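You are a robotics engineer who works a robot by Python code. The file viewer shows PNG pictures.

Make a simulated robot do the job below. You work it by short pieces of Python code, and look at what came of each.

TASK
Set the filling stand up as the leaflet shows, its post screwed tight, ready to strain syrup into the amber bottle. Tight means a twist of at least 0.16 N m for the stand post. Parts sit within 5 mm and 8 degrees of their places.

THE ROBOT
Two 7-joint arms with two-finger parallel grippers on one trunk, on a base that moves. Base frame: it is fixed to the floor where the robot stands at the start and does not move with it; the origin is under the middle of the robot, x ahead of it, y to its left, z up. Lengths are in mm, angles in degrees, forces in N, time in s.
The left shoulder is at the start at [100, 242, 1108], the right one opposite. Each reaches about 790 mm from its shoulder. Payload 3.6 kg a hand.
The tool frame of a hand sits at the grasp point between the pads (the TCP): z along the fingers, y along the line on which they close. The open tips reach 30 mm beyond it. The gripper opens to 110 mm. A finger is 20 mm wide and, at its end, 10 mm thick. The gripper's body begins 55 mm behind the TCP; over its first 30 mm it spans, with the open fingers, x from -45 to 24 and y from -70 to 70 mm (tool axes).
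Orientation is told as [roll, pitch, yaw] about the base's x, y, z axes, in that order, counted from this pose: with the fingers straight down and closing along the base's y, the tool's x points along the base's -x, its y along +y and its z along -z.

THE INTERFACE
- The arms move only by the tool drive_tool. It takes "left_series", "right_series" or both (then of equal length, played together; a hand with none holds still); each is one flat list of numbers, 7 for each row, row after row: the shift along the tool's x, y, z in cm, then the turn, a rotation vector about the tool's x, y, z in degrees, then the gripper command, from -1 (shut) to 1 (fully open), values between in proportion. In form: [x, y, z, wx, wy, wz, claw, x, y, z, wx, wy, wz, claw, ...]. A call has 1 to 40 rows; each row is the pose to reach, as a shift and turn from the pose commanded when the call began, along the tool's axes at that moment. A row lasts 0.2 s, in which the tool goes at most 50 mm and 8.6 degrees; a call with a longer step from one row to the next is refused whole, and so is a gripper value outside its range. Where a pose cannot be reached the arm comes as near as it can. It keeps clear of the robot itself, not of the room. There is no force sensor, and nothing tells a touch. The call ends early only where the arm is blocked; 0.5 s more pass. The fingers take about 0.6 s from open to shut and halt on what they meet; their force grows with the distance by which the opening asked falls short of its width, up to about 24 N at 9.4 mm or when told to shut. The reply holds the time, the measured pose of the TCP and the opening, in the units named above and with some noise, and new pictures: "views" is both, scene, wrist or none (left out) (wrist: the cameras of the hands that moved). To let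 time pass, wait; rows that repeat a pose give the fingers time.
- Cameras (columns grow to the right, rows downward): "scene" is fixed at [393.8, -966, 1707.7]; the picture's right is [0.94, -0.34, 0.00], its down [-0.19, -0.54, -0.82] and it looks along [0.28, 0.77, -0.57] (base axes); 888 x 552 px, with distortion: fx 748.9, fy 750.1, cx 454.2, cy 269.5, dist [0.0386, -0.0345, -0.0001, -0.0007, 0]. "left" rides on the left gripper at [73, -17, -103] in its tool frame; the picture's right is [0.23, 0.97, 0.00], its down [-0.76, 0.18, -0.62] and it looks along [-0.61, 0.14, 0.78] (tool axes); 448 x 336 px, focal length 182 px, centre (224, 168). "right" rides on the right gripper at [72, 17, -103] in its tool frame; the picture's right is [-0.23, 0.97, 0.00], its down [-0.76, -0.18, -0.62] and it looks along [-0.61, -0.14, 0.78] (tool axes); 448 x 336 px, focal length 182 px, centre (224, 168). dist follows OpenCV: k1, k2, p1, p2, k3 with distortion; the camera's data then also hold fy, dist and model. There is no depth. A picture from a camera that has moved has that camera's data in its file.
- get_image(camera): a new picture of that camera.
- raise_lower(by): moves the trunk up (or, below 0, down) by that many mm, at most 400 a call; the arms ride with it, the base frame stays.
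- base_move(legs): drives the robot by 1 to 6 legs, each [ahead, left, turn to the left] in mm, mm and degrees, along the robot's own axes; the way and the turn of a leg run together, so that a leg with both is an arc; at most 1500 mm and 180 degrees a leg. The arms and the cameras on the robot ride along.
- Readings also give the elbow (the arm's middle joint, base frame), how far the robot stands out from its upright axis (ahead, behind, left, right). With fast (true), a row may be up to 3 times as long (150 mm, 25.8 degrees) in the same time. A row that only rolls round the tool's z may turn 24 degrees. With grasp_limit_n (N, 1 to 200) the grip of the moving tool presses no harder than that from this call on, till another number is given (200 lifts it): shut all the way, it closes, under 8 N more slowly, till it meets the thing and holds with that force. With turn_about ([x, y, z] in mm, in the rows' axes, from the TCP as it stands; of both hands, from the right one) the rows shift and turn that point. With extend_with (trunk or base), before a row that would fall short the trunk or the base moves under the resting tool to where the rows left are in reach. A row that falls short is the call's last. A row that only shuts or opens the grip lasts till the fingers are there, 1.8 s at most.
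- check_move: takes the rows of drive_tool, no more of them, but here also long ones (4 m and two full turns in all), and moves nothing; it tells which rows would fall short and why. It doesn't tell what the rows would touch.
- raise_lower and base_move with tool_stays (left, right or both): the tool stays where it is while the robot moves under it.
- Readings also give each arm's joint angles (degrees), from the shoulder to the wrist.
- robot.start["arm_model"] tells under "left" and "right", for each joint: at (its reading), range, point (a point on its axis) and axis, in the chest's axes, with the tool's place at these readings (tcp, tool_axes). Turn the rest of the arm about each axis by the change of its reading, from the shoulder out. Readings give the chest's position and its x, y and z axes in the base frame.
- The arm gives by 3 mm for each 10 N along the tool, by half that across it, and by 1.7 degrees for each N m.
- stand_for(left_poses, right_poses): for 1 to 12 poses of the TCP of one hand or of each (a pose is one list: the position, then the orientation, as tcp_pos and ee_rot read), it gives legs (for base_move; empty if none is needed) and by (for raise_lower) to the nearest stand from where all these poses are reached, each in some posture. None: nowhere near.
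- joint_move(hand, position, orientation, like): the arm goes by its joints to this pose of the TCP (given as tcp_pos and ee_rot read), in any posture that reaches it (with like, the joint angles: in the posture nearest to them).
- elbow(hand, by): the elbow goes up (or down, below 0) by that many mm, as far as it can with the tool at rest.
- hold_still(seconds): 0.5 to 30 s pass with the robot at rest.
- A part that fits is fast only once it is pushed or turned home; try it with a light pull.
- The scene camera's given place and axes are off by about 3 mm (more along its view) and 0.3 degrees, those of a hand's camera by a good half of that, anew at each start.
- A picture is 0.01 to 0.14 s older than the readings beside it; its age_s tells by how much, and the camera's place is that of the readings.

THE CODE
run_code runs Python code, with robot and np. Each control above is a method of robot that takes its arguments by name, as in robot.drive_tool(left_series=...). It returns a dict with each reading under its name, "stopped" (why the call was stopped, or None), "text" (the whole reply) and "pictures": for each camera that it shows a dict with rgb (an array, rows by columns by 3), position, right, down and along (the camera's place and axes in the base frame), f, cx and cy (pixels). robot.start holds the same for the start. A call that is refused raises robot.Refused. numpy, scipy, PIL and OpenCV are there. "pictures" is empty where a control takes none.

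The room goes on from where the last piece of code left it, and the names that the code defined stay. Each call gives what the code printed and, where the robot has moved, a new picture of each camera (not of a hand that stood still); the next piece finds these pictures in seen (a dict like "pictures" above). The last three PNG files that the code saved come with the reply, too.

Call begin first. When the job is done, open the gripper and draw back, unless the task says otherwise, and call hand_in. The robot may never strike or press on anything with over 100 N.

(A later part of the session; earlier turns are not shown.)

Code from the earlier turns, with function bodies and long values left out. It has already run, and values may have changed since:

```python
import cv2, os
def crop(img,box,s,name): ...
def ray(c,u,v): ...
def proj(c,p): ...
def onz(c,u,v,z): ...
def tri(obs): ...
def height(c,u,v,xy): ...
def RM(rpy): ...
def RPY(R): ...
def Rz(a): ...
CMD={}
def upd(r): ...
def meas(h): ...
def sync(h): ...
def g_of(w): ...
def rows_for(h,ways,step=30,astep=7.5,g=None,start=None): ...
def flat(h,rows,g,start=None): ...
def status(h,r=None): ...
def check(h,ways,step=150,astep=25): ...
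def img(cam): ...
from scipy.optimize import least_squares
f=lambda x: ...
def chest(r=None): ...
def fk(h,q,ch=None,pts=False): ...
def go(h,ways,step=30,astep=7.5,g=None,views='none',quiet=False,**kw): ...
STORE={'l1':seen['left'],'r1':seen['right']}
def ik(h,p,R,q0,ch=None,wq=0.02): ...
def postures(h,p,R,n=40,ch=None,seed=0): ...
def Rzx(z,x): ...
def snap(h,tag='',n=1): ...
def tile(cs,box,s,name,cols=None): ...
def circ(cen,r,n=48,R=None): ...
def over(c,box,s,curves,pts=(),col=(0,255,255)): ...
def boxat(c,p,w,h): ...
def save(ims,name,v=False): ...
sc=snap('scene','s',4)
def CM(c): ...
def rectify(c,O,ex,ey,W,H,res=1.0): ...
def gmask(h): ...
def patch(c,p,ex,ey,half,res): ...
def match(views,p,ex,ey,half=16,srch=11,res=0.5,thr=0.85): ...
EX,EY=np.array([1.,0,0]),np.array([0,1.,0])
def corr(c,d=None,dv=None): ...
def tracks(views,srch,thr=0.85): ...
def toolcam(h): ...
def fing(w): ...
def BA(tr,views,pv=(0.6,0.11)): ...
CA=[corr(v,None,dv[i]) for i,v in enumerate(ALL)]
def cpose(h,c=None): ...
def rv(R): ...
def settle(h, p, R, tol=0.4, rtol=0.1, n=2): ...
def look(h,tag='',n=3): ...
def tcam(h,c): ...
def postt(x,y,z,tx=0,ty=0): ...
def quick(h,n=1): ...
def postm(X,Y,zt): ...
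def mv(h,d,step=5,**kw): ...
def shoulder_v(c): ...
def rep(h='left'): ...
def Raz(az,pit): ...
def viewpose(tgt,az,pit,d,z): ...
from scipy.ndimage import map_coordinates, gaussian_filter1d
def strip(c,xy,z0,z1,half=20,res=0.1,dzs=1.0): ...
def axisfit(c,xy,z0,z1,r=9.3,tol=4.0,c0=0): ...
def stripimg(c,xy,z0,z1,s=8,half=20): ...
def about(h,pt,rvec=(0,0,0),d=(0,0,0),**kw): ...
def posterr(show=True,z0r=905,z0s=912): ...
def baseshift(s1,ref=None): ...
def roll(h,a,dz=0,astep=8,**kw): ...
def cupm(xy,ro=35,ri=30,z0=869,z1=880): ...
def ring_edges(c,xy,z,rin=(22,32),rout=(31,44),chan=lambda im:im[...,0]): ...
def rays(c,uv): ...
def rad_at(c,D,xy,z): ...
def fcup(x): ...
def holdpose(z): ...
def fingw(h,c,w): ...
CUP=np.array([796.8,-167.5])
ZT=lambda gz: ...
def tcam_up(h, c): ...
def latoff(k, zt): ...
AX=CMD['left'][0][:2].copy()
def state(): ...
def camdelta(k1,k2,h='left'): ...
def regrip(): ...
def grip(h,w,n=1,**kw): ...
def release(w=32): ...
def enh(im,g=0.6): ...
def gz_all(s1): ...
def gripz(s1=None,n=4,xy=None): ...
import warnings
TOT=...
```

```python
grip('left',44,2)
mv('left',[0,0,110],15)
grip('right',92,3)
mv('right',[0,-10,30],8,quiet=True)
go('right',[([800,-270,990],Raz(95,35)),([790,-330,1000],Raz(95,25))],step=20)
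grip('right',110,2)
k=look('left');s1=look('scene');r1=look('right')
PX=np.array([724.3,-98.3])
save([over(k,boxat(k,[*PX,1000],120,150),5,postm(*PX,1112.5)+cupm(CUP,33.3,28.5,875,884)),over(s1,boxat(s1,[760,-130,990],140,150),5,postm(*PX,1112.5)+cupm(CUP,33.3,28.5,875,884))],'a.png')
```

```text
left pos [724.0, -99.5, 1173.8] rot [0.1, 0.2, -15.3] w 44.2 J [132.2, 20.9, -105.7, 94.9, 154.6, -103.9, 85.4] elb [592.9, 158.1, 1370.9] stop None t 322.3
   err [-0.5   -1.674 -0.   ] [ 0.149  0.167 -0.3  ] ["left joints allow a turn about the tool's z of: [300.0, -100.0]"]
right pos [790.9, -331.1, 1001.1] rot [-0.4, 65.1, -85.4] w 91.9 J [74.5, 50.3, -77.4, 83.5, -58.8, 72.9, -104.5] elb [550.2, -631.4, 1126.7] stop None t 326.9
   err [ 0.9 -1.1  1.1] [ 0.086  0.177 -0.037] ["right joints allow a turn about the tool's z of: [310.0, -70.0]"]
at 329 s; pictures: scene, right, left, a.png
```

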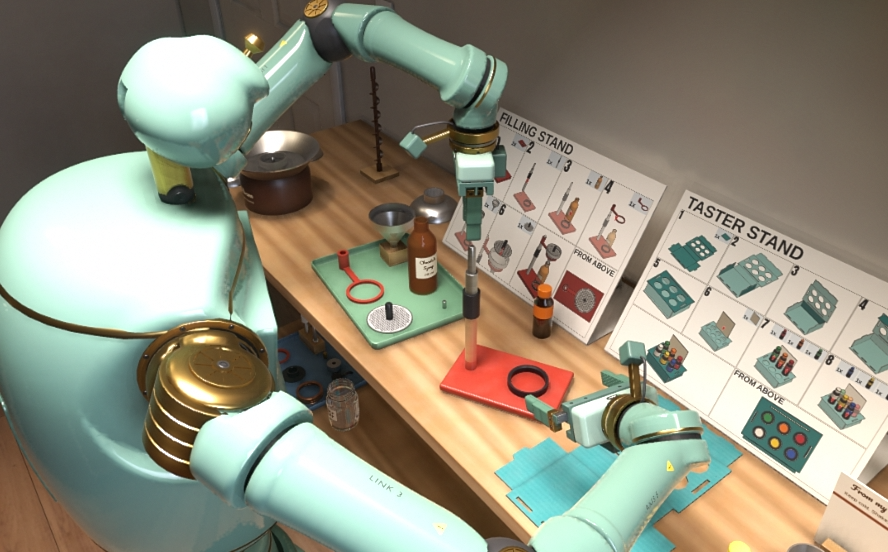

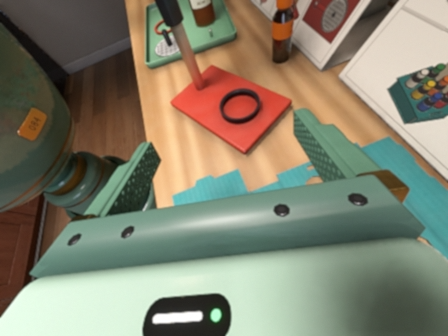

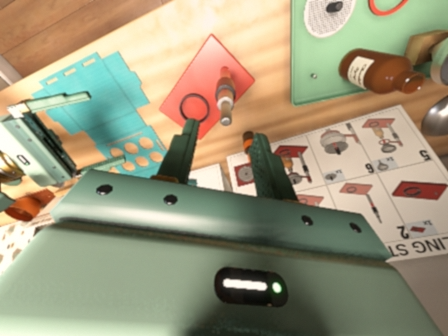

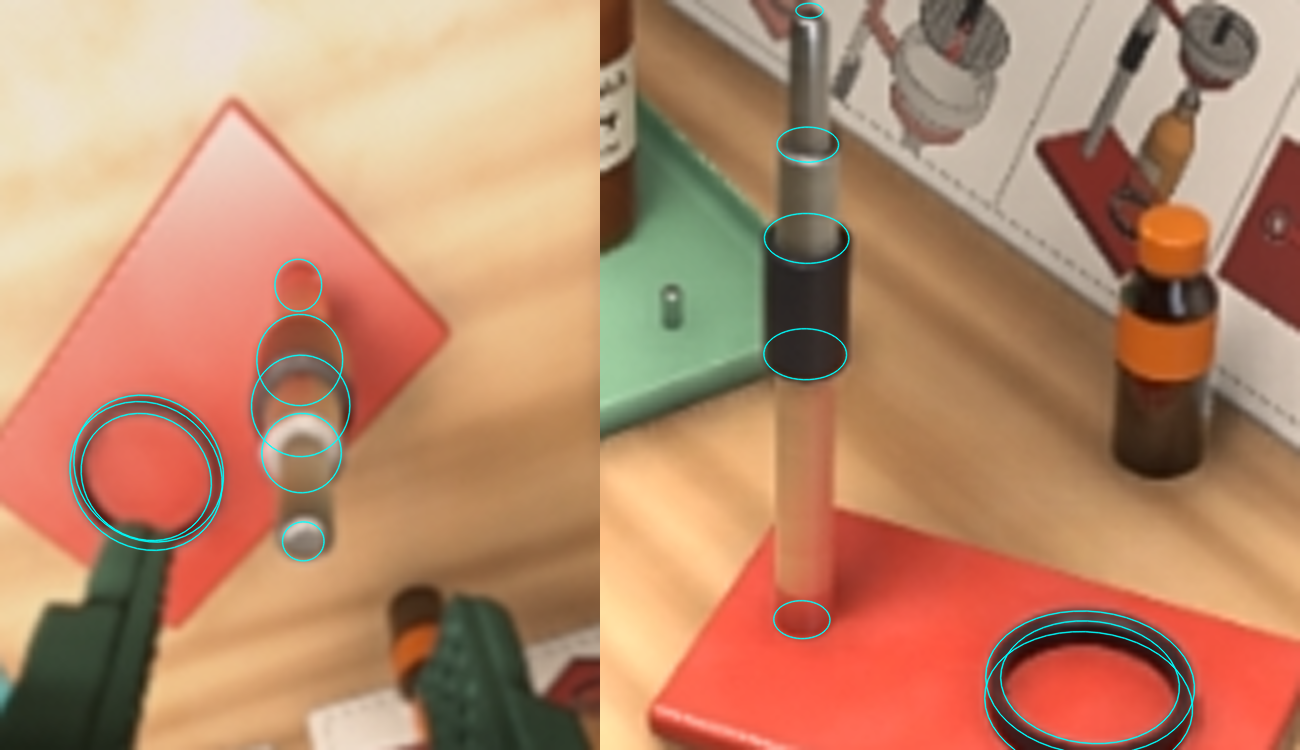

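```python
STORE['k_post']=k
B0=np.array([723.,160.])
fs=[]
for v in [CA[3],CA[7],CA[8],CA[6],CA[11],k,corr(sc),s1]:
    f=axisfit(v,B0,885,945,r=27,tol=6) if False else None
def strip(c,xy,z0,z1,half=20,res=0.1,dzs=1.0):
    xy=np.array(xy[:2],float);d=xy-c['position'][:2];d/=np.linalg.norm(d);lat=np.array([d[1],-d[0],0])
    zs=np.arange(z1,z0-1e-6,-dzs);ls=np.arange(-half,half+1e-6,res)
    Pw=np.array([*xy,0])+ls[None,:,None]*lat+zs[:,None,None]*np.array([0,0,1.])
    uv=proj(c,Pw.reshape(-1,3)).reshape(len(zs),len(ls),2)-0.5
    im=np.stack([map_coordinates(c['rgb'][...,j].astype(float),[uv[...,1],uv[...,0]],order=3,mode='nearest') for j in range(3)],-1)
    return im,ls,zs,lat
def botm(xy,z0,r=27,rn=12,h=152): return [circ([*xy,z0],r),circ([*xy,z0+105],r),circ([*xy,z0+132],rn),circ([*xy,z0+h],rn)]
vs=[CA[3],CA[5],CA[7],CA[8],k,s1]
ims=[over(v,boxat(v,[*B0,945],90,90),5,botm(B0,860)) for v in vs]
save([np.hstack(ims[:3]),np.hstack(ims[3:])],'a.png',True)
save([stripimg(s1,B0,820,1040,4,45),stripimg(k,B0,820,1040,4,45),stripimg(r1,B0,820,1040,4,45)],'b.png')
```

```text
at 329 s; pictures: a.png, b.png
```

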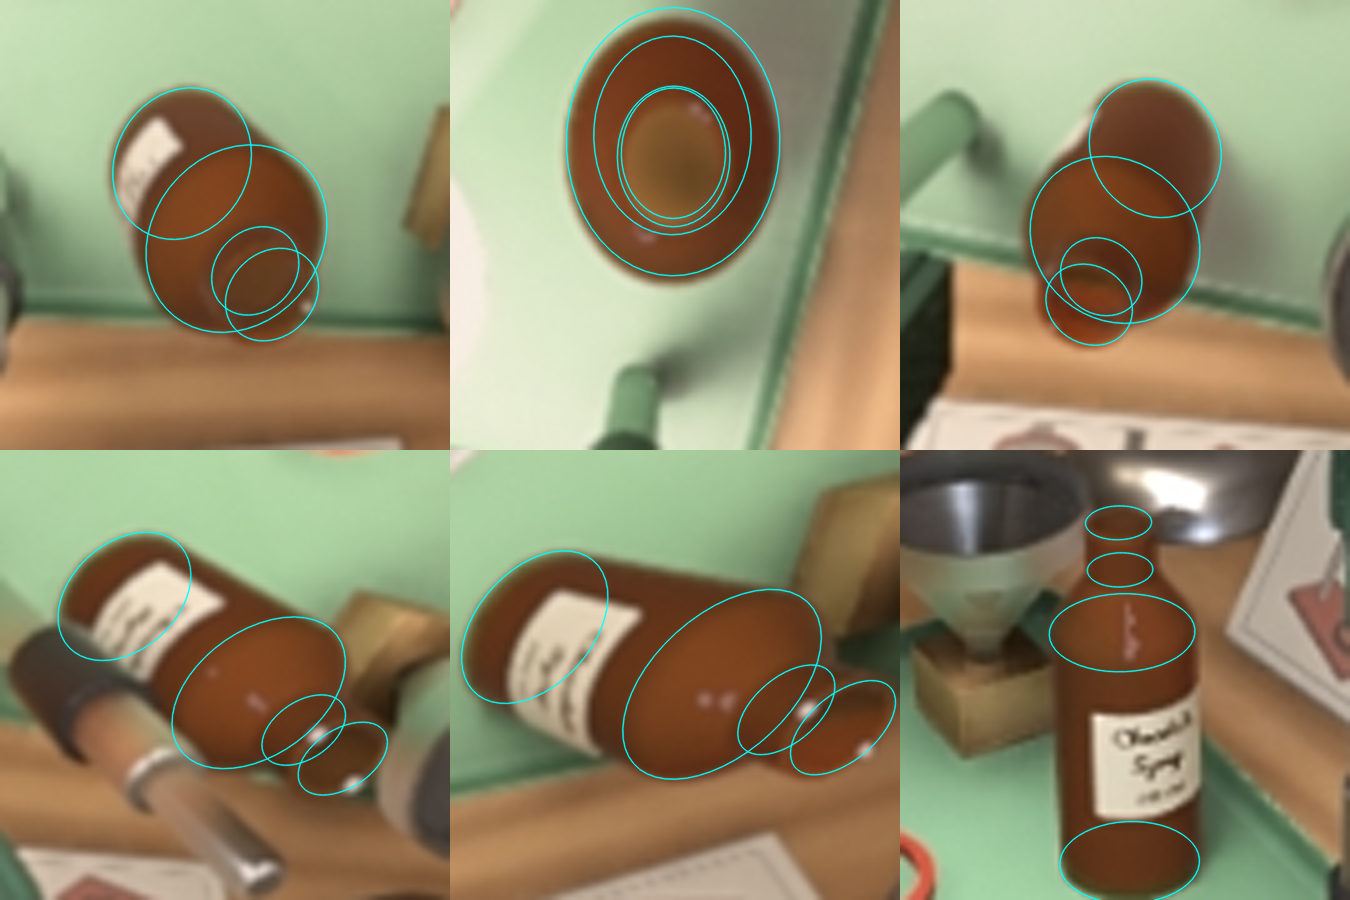

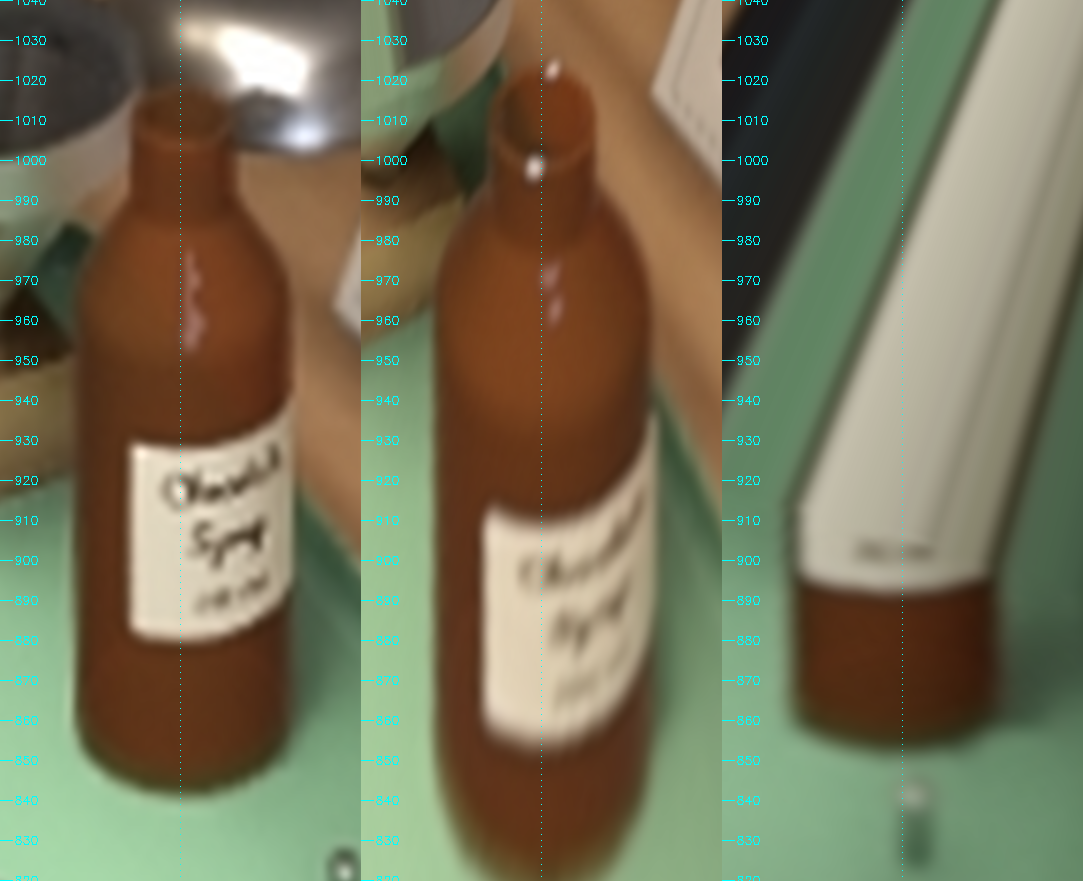

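```python
B0=np.array([723.4,158.8]);Rb=RM([0,0,65])
def botm(xy,z0,r=27,rn=13,h=151): return [circ([*xy,z0+2],r),circ([*xy,z0+102],r),circ([*xy,z0+132],rn),circ([*xy,z0+h],rn)]
go('left',[([724,0,1175],RM([0,0,10])),([*B0,1140],Rb),([*B0,1075],Rb)],step=25,g=g_of(56))
k=look('left');k_b1=k
def intool(k,curves,P=None,R=None):
    P=k['P'] if P is None else P;R=k['RR'] if R is None else R
    return [(c_-P)@R for c_ in curves]
i1=over(k,(170,60,280,190),6,botm(B0,860))
go('left',[([*B0,1040],Rb)],step=12)
k=look('left')
i2=over(tcam('left',k),(170,60,280,190),6,intool(k,botm(B0,860),np.array([*B0,k['P'][2]]),Rb))
save([i1,i2],'a.png');print(k['P'])
```

```text
left pos [723.5, 156.4, 1072.4] rot [-0.1, 0.3, 64.8] w 56.4 J [132.4, 60.2, -123.8, 109.0, 135.4, -98.6, 137.5] elb [491.8, 331.8, 1291.9] stop None t 332.6
   err [ 0.1 -2.4 -2.6] [-0.314  0.037 -0.2  ] ["left joints allow a turn about the tool's z of: [350.0, -40.0]"]
left pos [724.0, 157.8, 1036.6] rot [-0.2, 0.3, 64.8] w 56.4 J [127.6, 60.7, -124.0, 110.0, 129.5, -93.7, 136.4] elb [496.0, 333.6, 1279.8] stop None t 334.1
   err [ 0.6 -1.  -3.4] [-0.357 -0.054 -0.199] ["left joints allow a turn about the tool's z of: [350.0, -40.0]"]
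[ 722.899  158.113 1037.314]
at 335 s; pictures: scene, left, a.png
```

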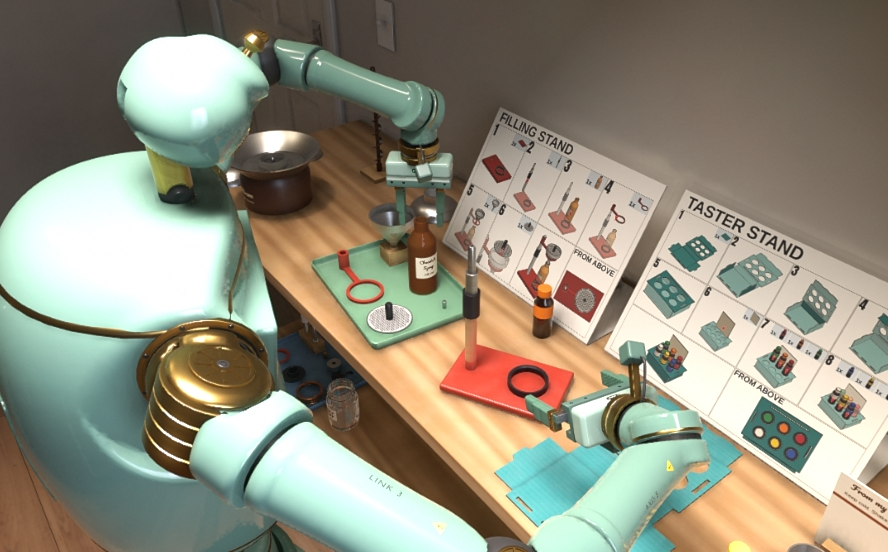

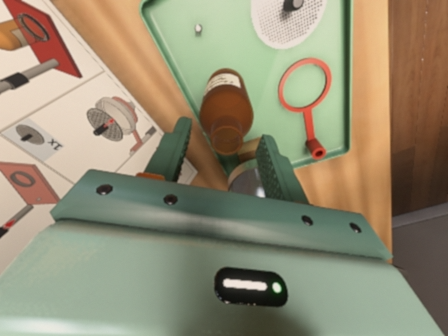

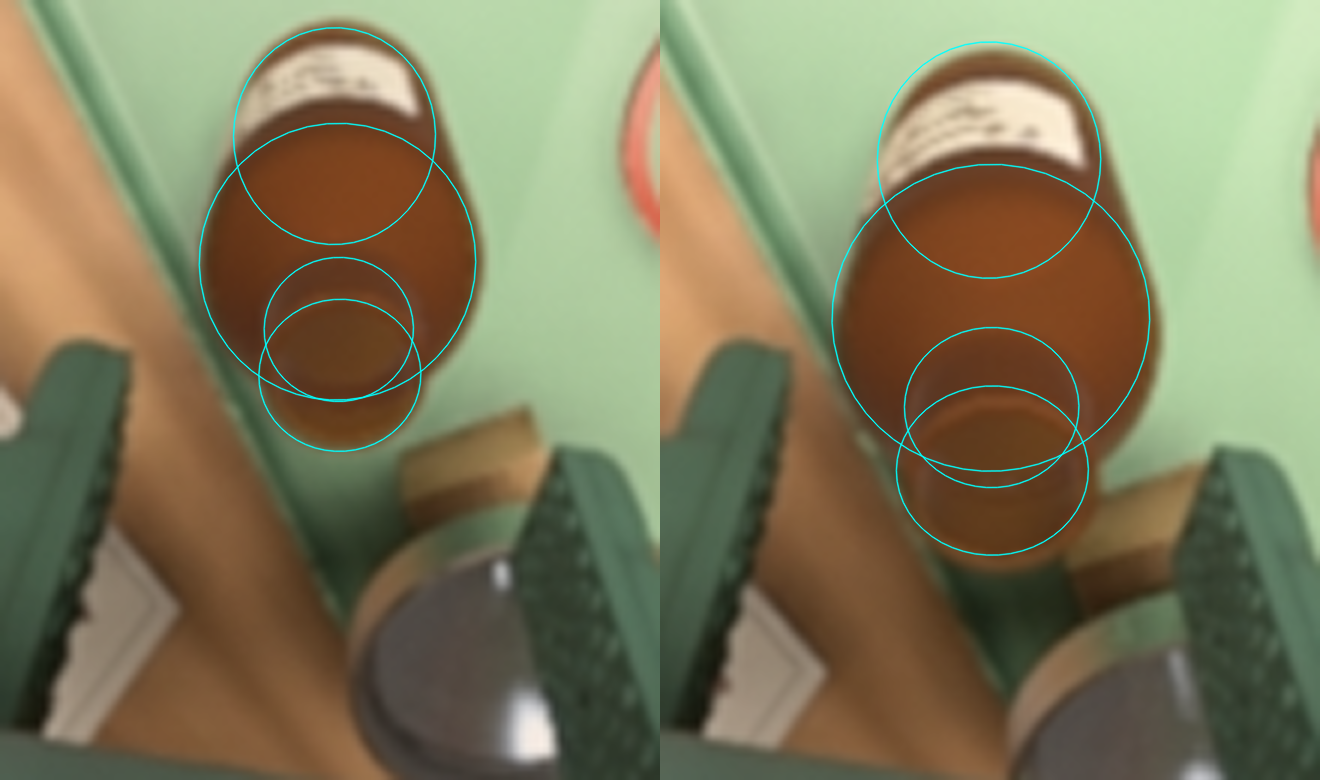

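```python
d=Rb@np.array([-1.2,1.3,13.0]);mv('left',d,5)
k=look('left');zg=(k['P'][2]+meas('left')[0][2])/2;print(zg)
BT=intool(k,botm([0,0],860),np.array([0,0,zg]),Rb)
i1=over(tcam('left',k),(170,60,280,190),5,BT)
print(grip('left',0,1,grasp_limit_n=6),grip('left',0,2,grasp_limit_n=200))
k=look('left');i2=over(tcam('left',k),(170,60,280,190),5,BT)
mv('left',[0,0,25],5)
k=look('left');i3=over(tcam('left',k),(170,60,280,190),5,BT)
save([i1,i2,i3],'a.png')
```

```text
left pos [723.5, 158.8, 1024.7] rot [-0.2, 0.3, 64.8] w 56.4 J [126.1, 61.0, -124.1, 110.0, 127.7, -92.2, 135.8] elb [501.3, 333.6, 1271.8] stop None t 335.5
   err [ 0.771 -1.637 -2.3  ] [-0.357 -0.054 -0.199] ["left joints allow a turn about the tool's z of: [320.0, -40.0]"]
1025.0217761967224
26.7 26.5
left pos [723.4, 159.3, 1049.6] rot [0.1, 0.1, 64.8] w 26.3 J [129.4, 60.7, -123.7, 109.6, 131.9, -96.2, 137.1] elb [495.9, 331.5, 1283.5] stop None t 341.2
   err [ 0.671 -1.137 -2.4  ] [-0.048  0.133 -0.2  ] ["left joints allow a turn about the tool's z of: [350.0, -40.0]"]
at 342 s; pictures: scene, left, a.png
```

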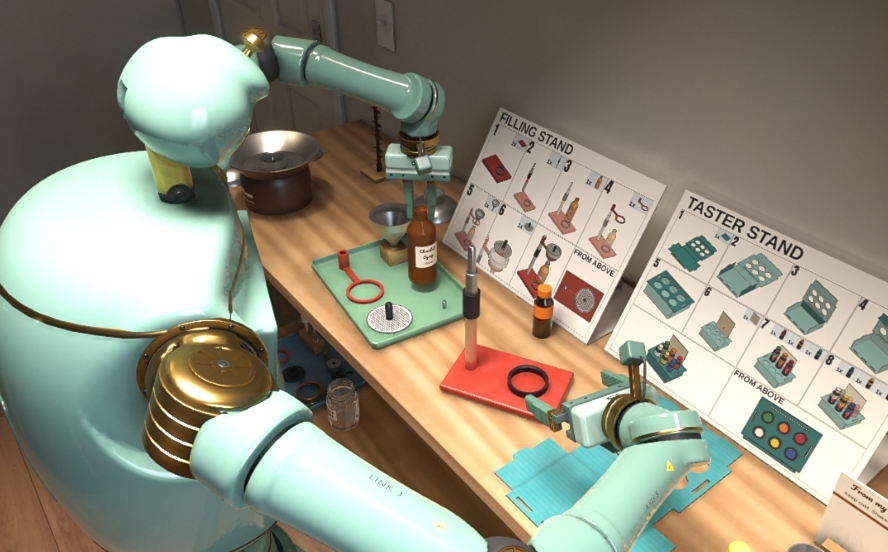

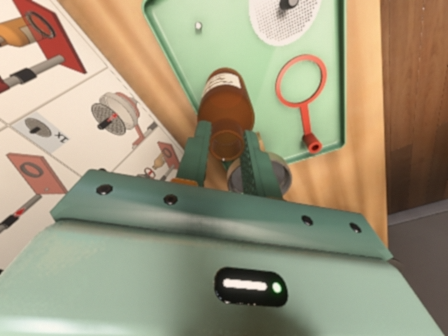

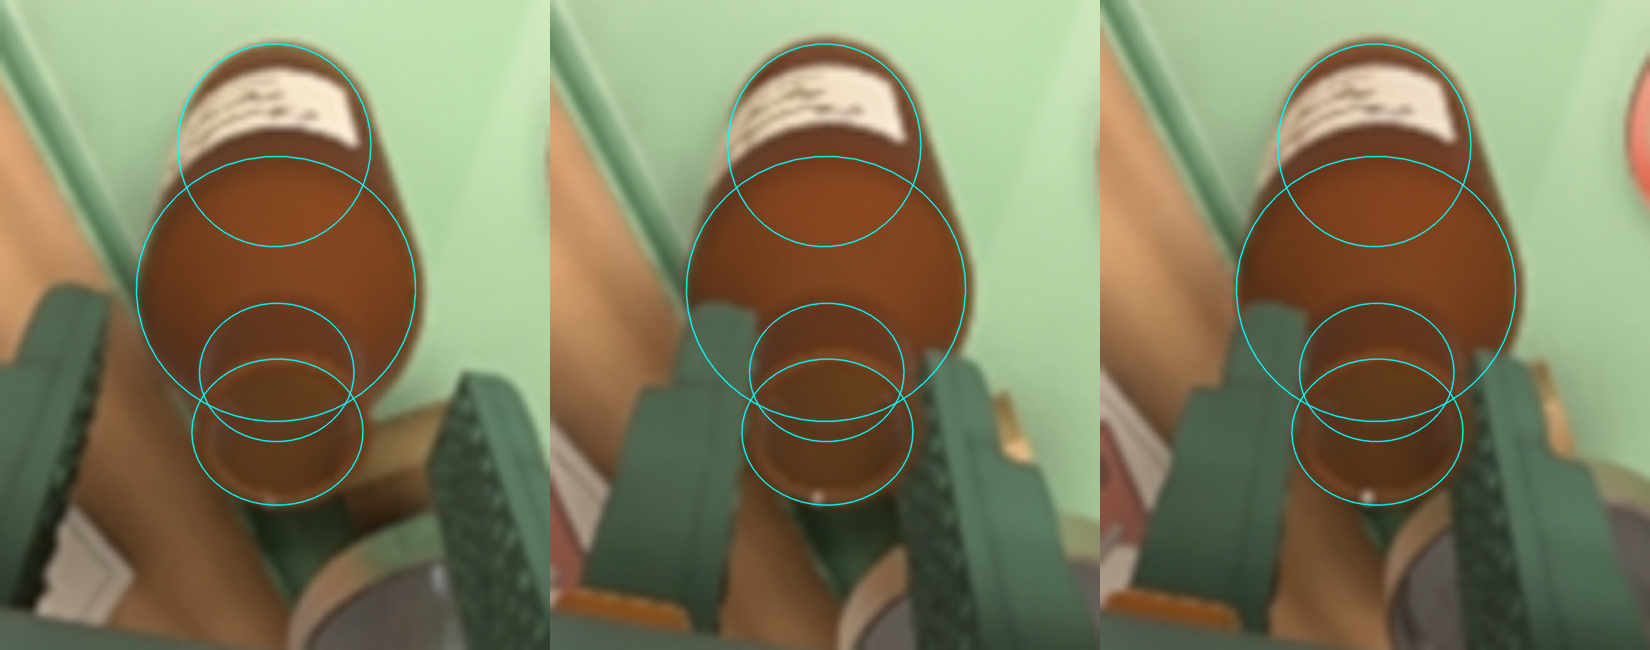

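```python
Rp=RM([0,0,4])
ways=[([*B0,1160],Rb),([790,40,1160],RM([0,0,30])),([812,-60,1160],RM([0,0,10])),([*CUP,1160],Rp),([*CUP,1100],Rp)]
check('left',ways)
r=go('left',ways,step=18,astep=6)
if not r['odd']: go('left',[([*CUP,1064],Rp)],step=8)
k=look('left');s1=look('scene');r1=look('right');print(k['P'])
bw=[(c_@k['RR'].T)+k['P'] for c_ in BT]
save([over(k,(170,50,280,190),5,cupm(CUP,33.3,28.5,875,884)+BT[:0]),over(s1,boxat(s1,[*CUP,940],80,140),5,cupm(CUP,33.3,28.5,875,884)+bw),over(r1,boxat(r1,[*CUP,920],80,140),5,bw)],'a.png')
```

```text
every row is in reach
left pos [797.4, -168.8, 1099.3] rot [-0.3, 0.1, 4.0] w 26.3 J [115.9, 5.8, -102.5, 71.5, 143.6, -103.8, 99.3] elb [638.1, 74.9, 1301.1] stop None t 348.5
   err [ 0.6 -1.3 -0.7] [-0.306  0.079  0.   ] ["left joints allow a turn about the tool's z of: [310.0, -90.0]"]
left pos [795.9, -168.7, 1062.2] rot [-0.3, 0.1, 4.0] w 26.3 J [112.2, 6.4, -103.4, 73.5, 138.5, -99.8, 98.8] elb [645.6, 81.0, 1280.2] stop None t 349.9
   err [-0.9 -1.2 -1.8] [-0.306  0.079  0.   ] ["left joints allow a turn about the tool's z of: [310.0, -90.0]"]
[ 796.834 -167.733 1062.85 ]
at 351 s; pictures: scene, left, a.png
```

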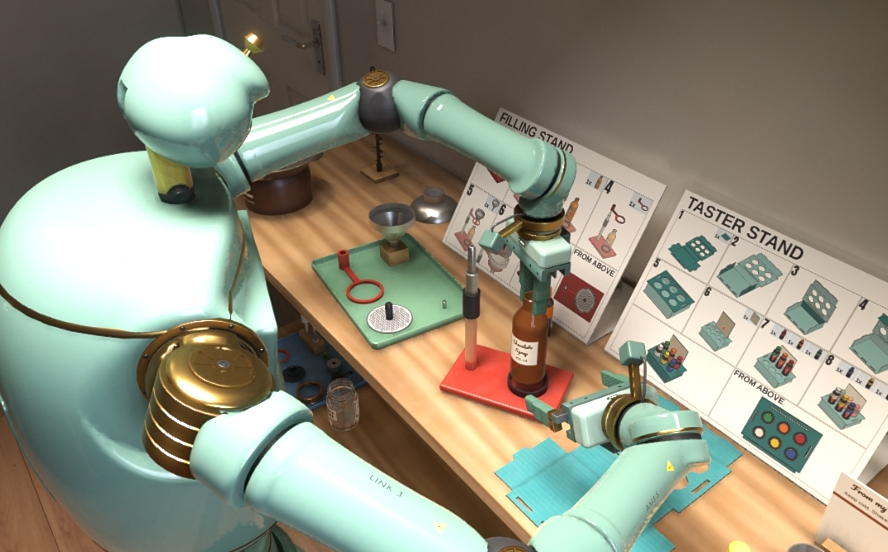

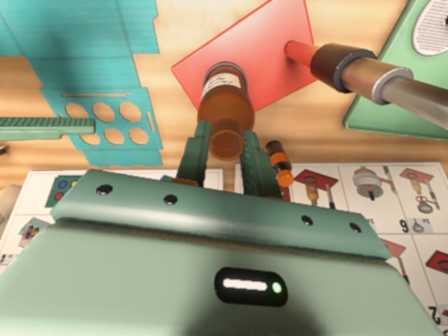

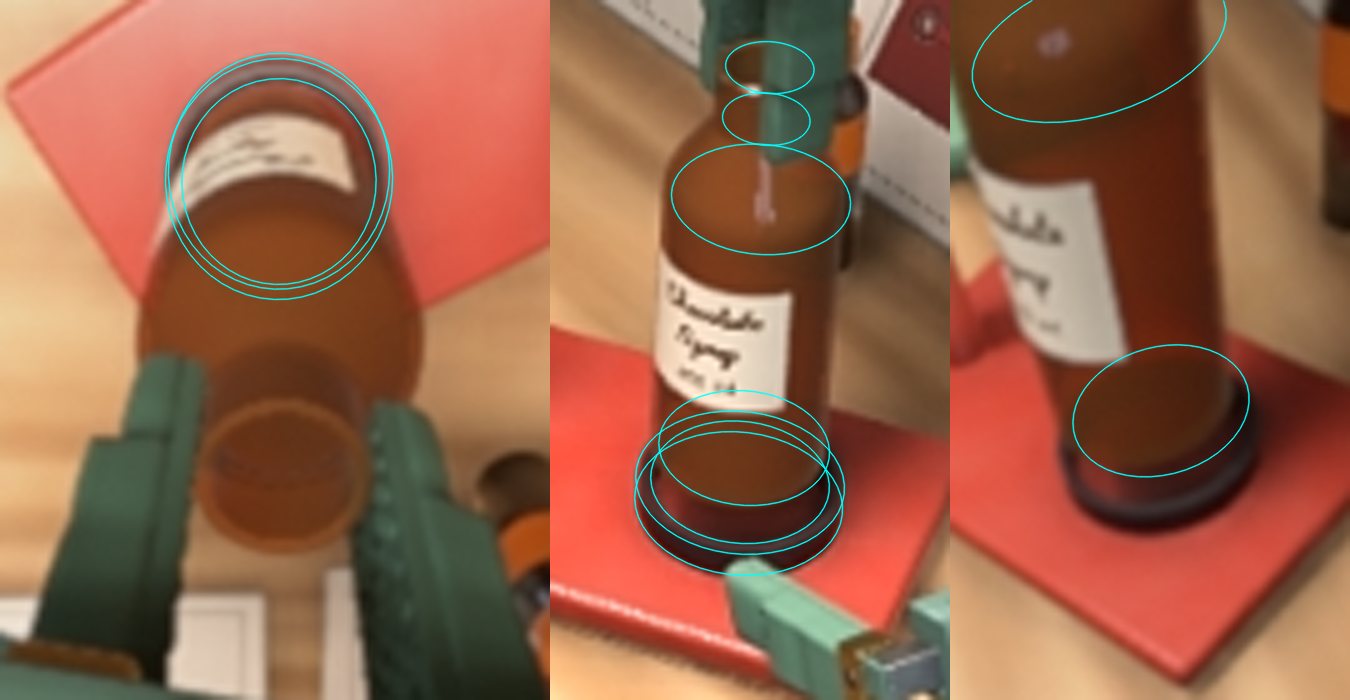

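```python
mv('left',[0.5,0,-9],4,quiet=True)
k=quick('left',3);s1=quick('scene',5);r1=quick('right',4)
save([stripimg(c_,CUP,845,925,7,45) for c_ in (s1,r1)],'a.png')
im=rectify(k,np.array([*CUP,886])+[-50,50,0],EX,-EY,100,100,0.125)
im=np.ascontiguousarray(im);cv2.circle(im,(400,400),int(28.5*8),(0,255,255));cv2.circle(im,(400,400),int(33.3*8),(0,255,255));save([im],'b.png')
```

```text
at 352 s; pictures: scene, left, a.png, b.png
```

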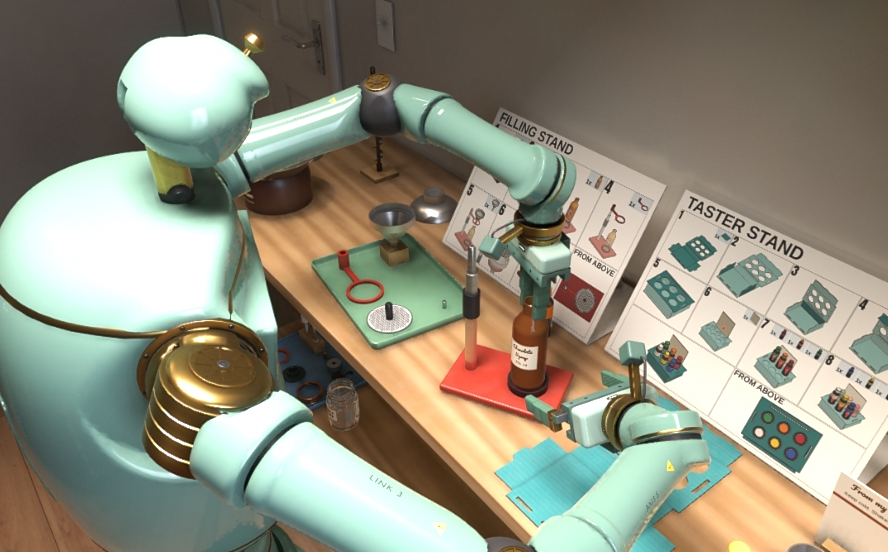

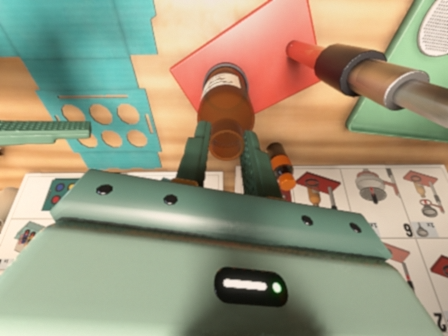

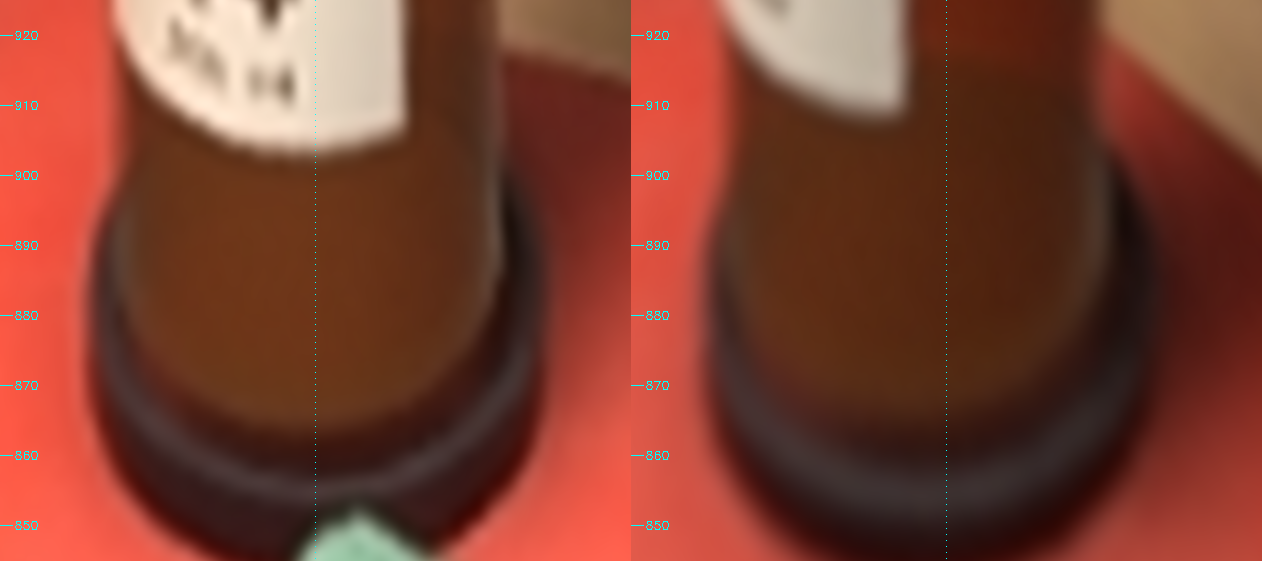

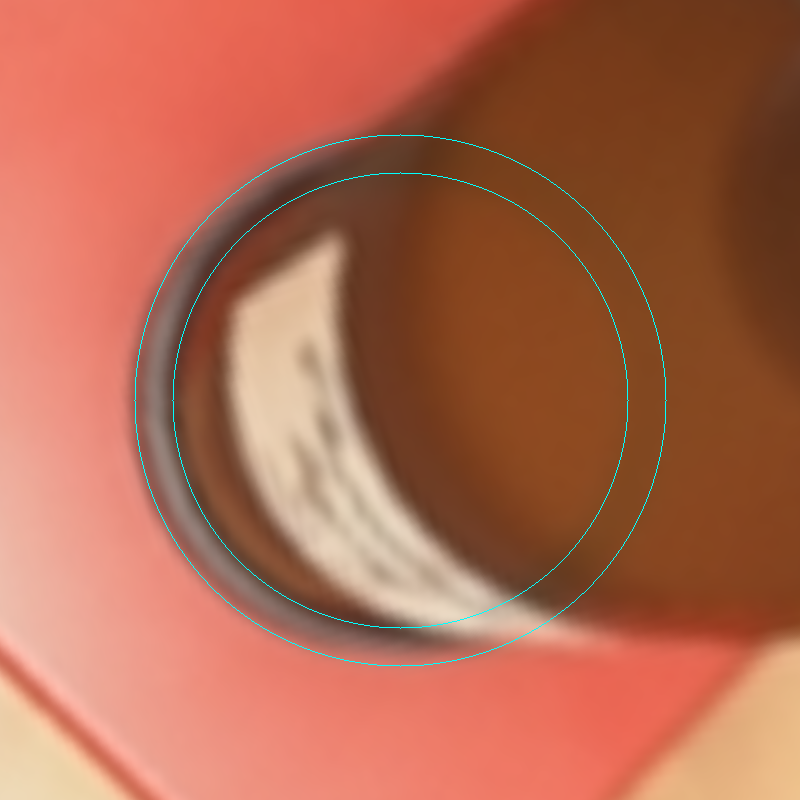

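```python
def vshift(c0,c1,xy,z0,z1,half=25,srch=22):
    A=strip(c0,xy,z0,z1,half,0.25,0.25)[0].astype(np.float32);B=strip(c1,xy,z0-srch,z1+4,half+4,0.25,0.25)[0].astype(np.float32)
    m=cv2.matchTemplate(B,A,cv2.TM_CCOEFF_NORMED);_,mx,_,(x,y)=cv2.minMaxLoc(m)
    return x*0.25-4,-(y*0.25-4),mx
mv('left',[1.7,0.4,0],quiet=True)
sref=quick('scene',4);c_ref=CMD['left'][0][2]
for i in range(8):
    mv('left',[0,0,-2.5],quiet=True);s1=quick('scene',3);lx,dz_,mx=vshift(sref,s1,CUP,900,955,18)
    lag=dz_-(CMD['left'][0][2]-c_ref);print('cmd %.1f drop %.2f lag %.2f lat %.2f'%(CMD['left'][0][2],-dz_,lag,lx),round(mx,2),meas('left')[0]-CMD['left'][0])
    if lag>1.3: break
r1=quick('right',4);save([stripimg(c_,CUP,835,925,7,45) for c_ in (s1,r1)],'a.png')
```

```text
cmd 1052.5 drop 2.75 lag -0.25 lat -0.50 0.98 [ 0.4  1.1 -0.6]
cmd 1050.0 drop 5.25 lag -0.25 lat 0.25 0.99 [ 0.3  1.6 -1.8]
cmd 1047.5 drop 8.25 lag -0.75 lat 1.00 0.98 [-0.1 -0.5  0.9]
cmd 1045.0 drop 12.25 lag -2.25 lat 1.25 0.98 [ 1.1 -2.5 -0.5]
cmd 1042.5 drop 14.50 lag -2.00 lat 0.50 0.99 [ 0.2 -0.6 -1.7]
cmd 1040.0 drop 16.25 lag -1.25 lat 0.75 0.99 [ 0.9 -1.3 -0.4]
cmd 1037.5 drop 19.00 lag -1.50 lat 0.75 0.99 [ 0.2 -2.4 -0.4]
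cmd 1035.0 drop 19.25 lag 0.75 lat 0.50 0.99 [-0.3 -2.2  1.9]
at 357 s; pictures: scene, left, a.png
```

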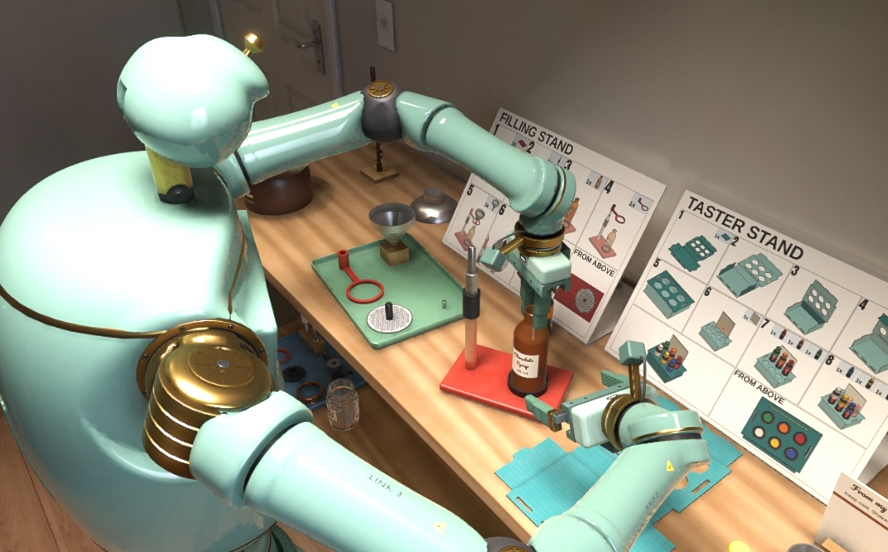

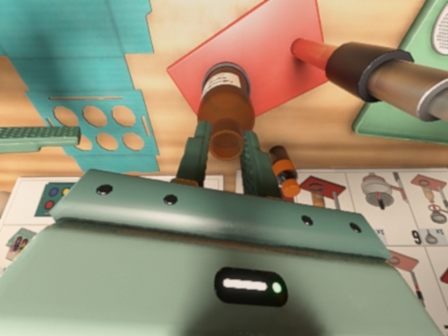

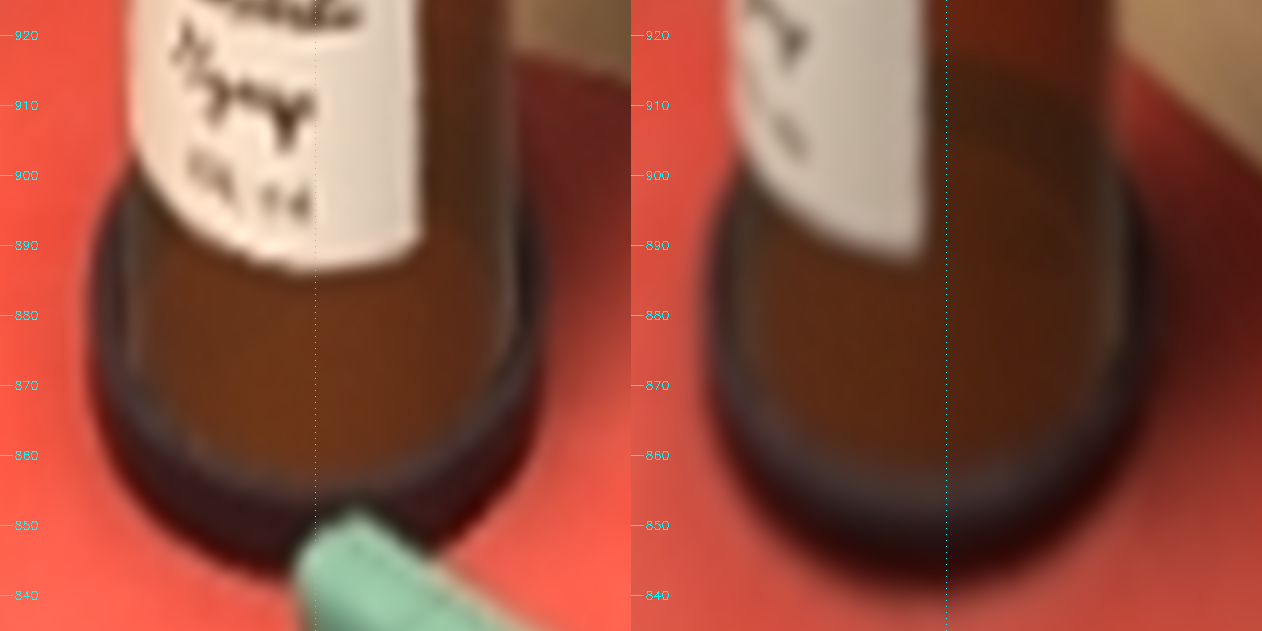

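```python
mv('left',[0,0,1.5],quiet=True)
grip('left',52,3)
mv('left',[0,0,135],15)
k_bot=look('left');s_bot=look('scene')
go('left',[([790,30,1175],RM([0,0,10])),([640,220,1120],RM([0,0,10]))],step=30,quiet=True)
k1=look('left')
go('left',[([600,265,1020],RM([0,0,10]))],step=20)
k2=look('left')
SLV=np.array([592.,280.7]);RC=np.array([613.2,176.9])
def armm(S,C,z0=860,h=37): return [circ([*S,z0+h],11),circ([*S,z0+h],6.5),circ([*S,z0],11),circ([*C,z0+5],33),circ([*C,z0+5],28)]
save([over(k1,boxat(k1,[600,230,870],130,90),6,armm(SLV,RC)),over(k2,boxat(k2,[600,230,870],130,90),6,armm(SLV,RC))],'a.png',True)
```

```text
left pos [800.3, -166.1, 1168.5] rot [-0.2, -0.2, 4.1] w 52.5 J [122.4, 4.0, -100.8, 64.7, 153.2, -113.3, 100.0] elb [628.8, 66.9, 1332.1] stop None t 361.1
   err [ 1.3  1.  -3. ] [-0.185 -0.214  0.1  ] ["left joints allow a turn about the tool's z of: [310.0, -80.0]"]
left pos [600.0, 263.4, 1017.9] rot [-0.2, 0.3, 9.8] w 52.5 J [122.9, 96.4, -112.9, 126.6, 127.4, -114.6, 78.2] elb [337.6, 385.7, 1192.2] stop None t 367.9
   err [ 0.  -1.6 -2.1] [-0.249  0.261 -0.199] ["left joints allow a turn about the tool's z of: [250.0, -90.0]"]
at 368 s; pictures: scene, left, a.png
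```

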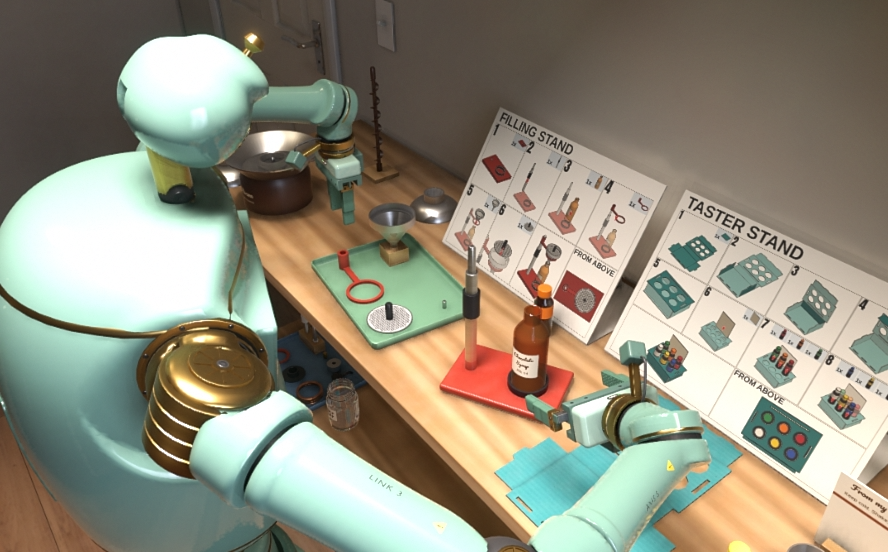

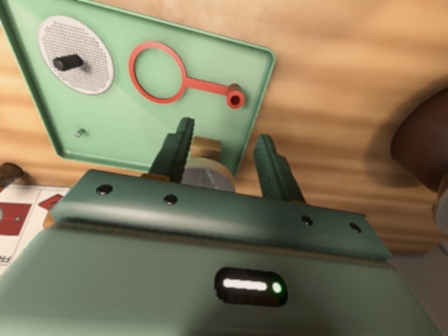

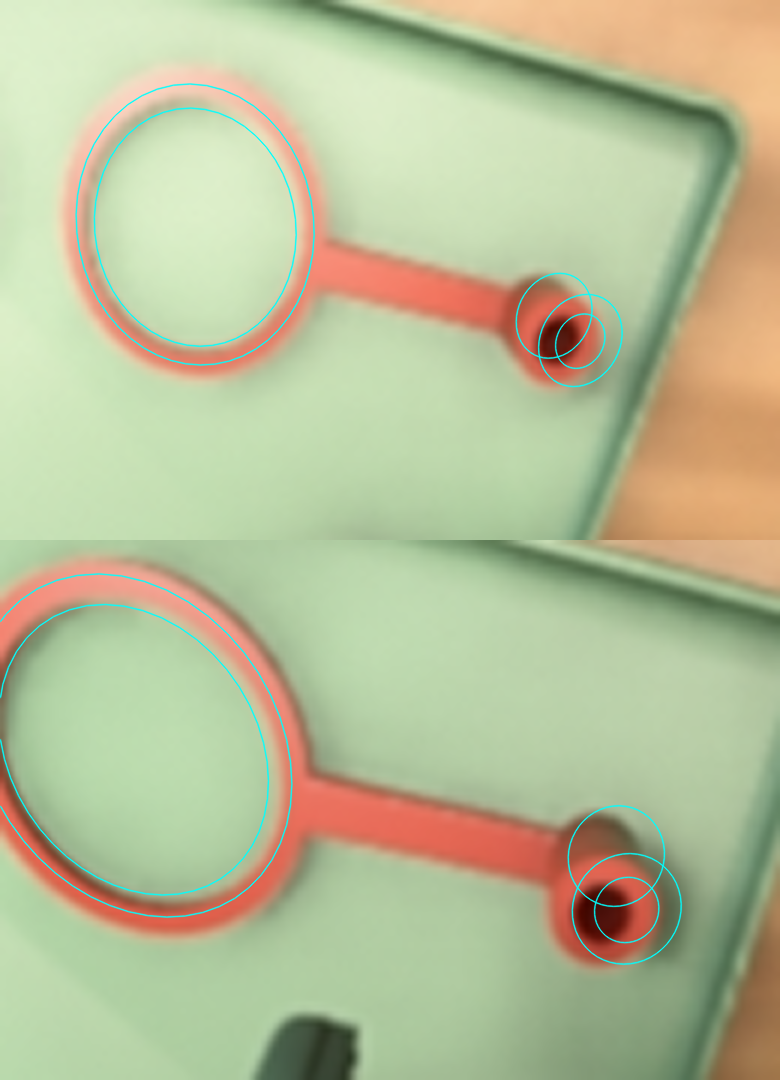

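```python
b1=boxat(k1,[600,230,870],130,90);b2=boxat(k2,[600,230,870],130,90)
obs=[(k1,b1[0]+558/6,b1[1]+341/6),(k2,b2[0]+603/6,b2[1]+373/6),(CA[3],1114/3,17/3),(CA[7],571/2,99/2),(CA[4],845/3,503/3)]
print(tri(obs)); print(tri(obs+[(CA[0],343.2,252.5)]))
SLt=tri(obs+[(CA[0],343.2,252.5)])[0]
vs=[k1,k2,CA[4],CA[7],CA[8],CA[0],CA[11]]
E=[[rays(v,x) for x in ring_edges(v,RC,864,(24,35),(33,43),chan=lambda im:im[...,1]-im[...,0])] for v in vs]
s=least_squares(fcup,[*RC,860,865,31,37],loss='cauchy',f_scale=0.5);print(s.x,np.median(np.abs(s.fun)))
RC=s.x[:2];SLV=SLt[:2];print(np.linalg.norm(RC-SLV),np.degrees(np.arctan2(*(RC-SLV)[::-1])))
FN=np.array([694.,282.])
def funm(F,zt,r=45): return [circ([*F,zt],r),circ([*F,zt-12],r)]
vs=[CA[3],CA[4],CA[6],CA[7],k1,s_bot]
ims=[over(v,boxat(v,[*FN,940],90,90),5,funm(FN,950)) for v in vs]
save([np.hstack(ims[:3]),np.hstack(ims[3:])],'a.png',True)
save([stripimg(s_bot,FN,830,990,5,55),stripimg(k_bot,FN,830,990,5,55)],'b.png')
```

```text
(array([594.67 , 276.391, 895.369]), [0.8, 0.4, 1.1, 0.5, 0.8])
(array([594.832, 276.046, 896.442]), [0.9, 0.7, 1.0, 0.4, 1.1, 0.8])
[613.461 178.171 864.699 867.619  29.801  36.061] 0.2581651526882496
99.63224338480076 -79.22355691955559
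at 368 s; pictures: a.png, b.png
```

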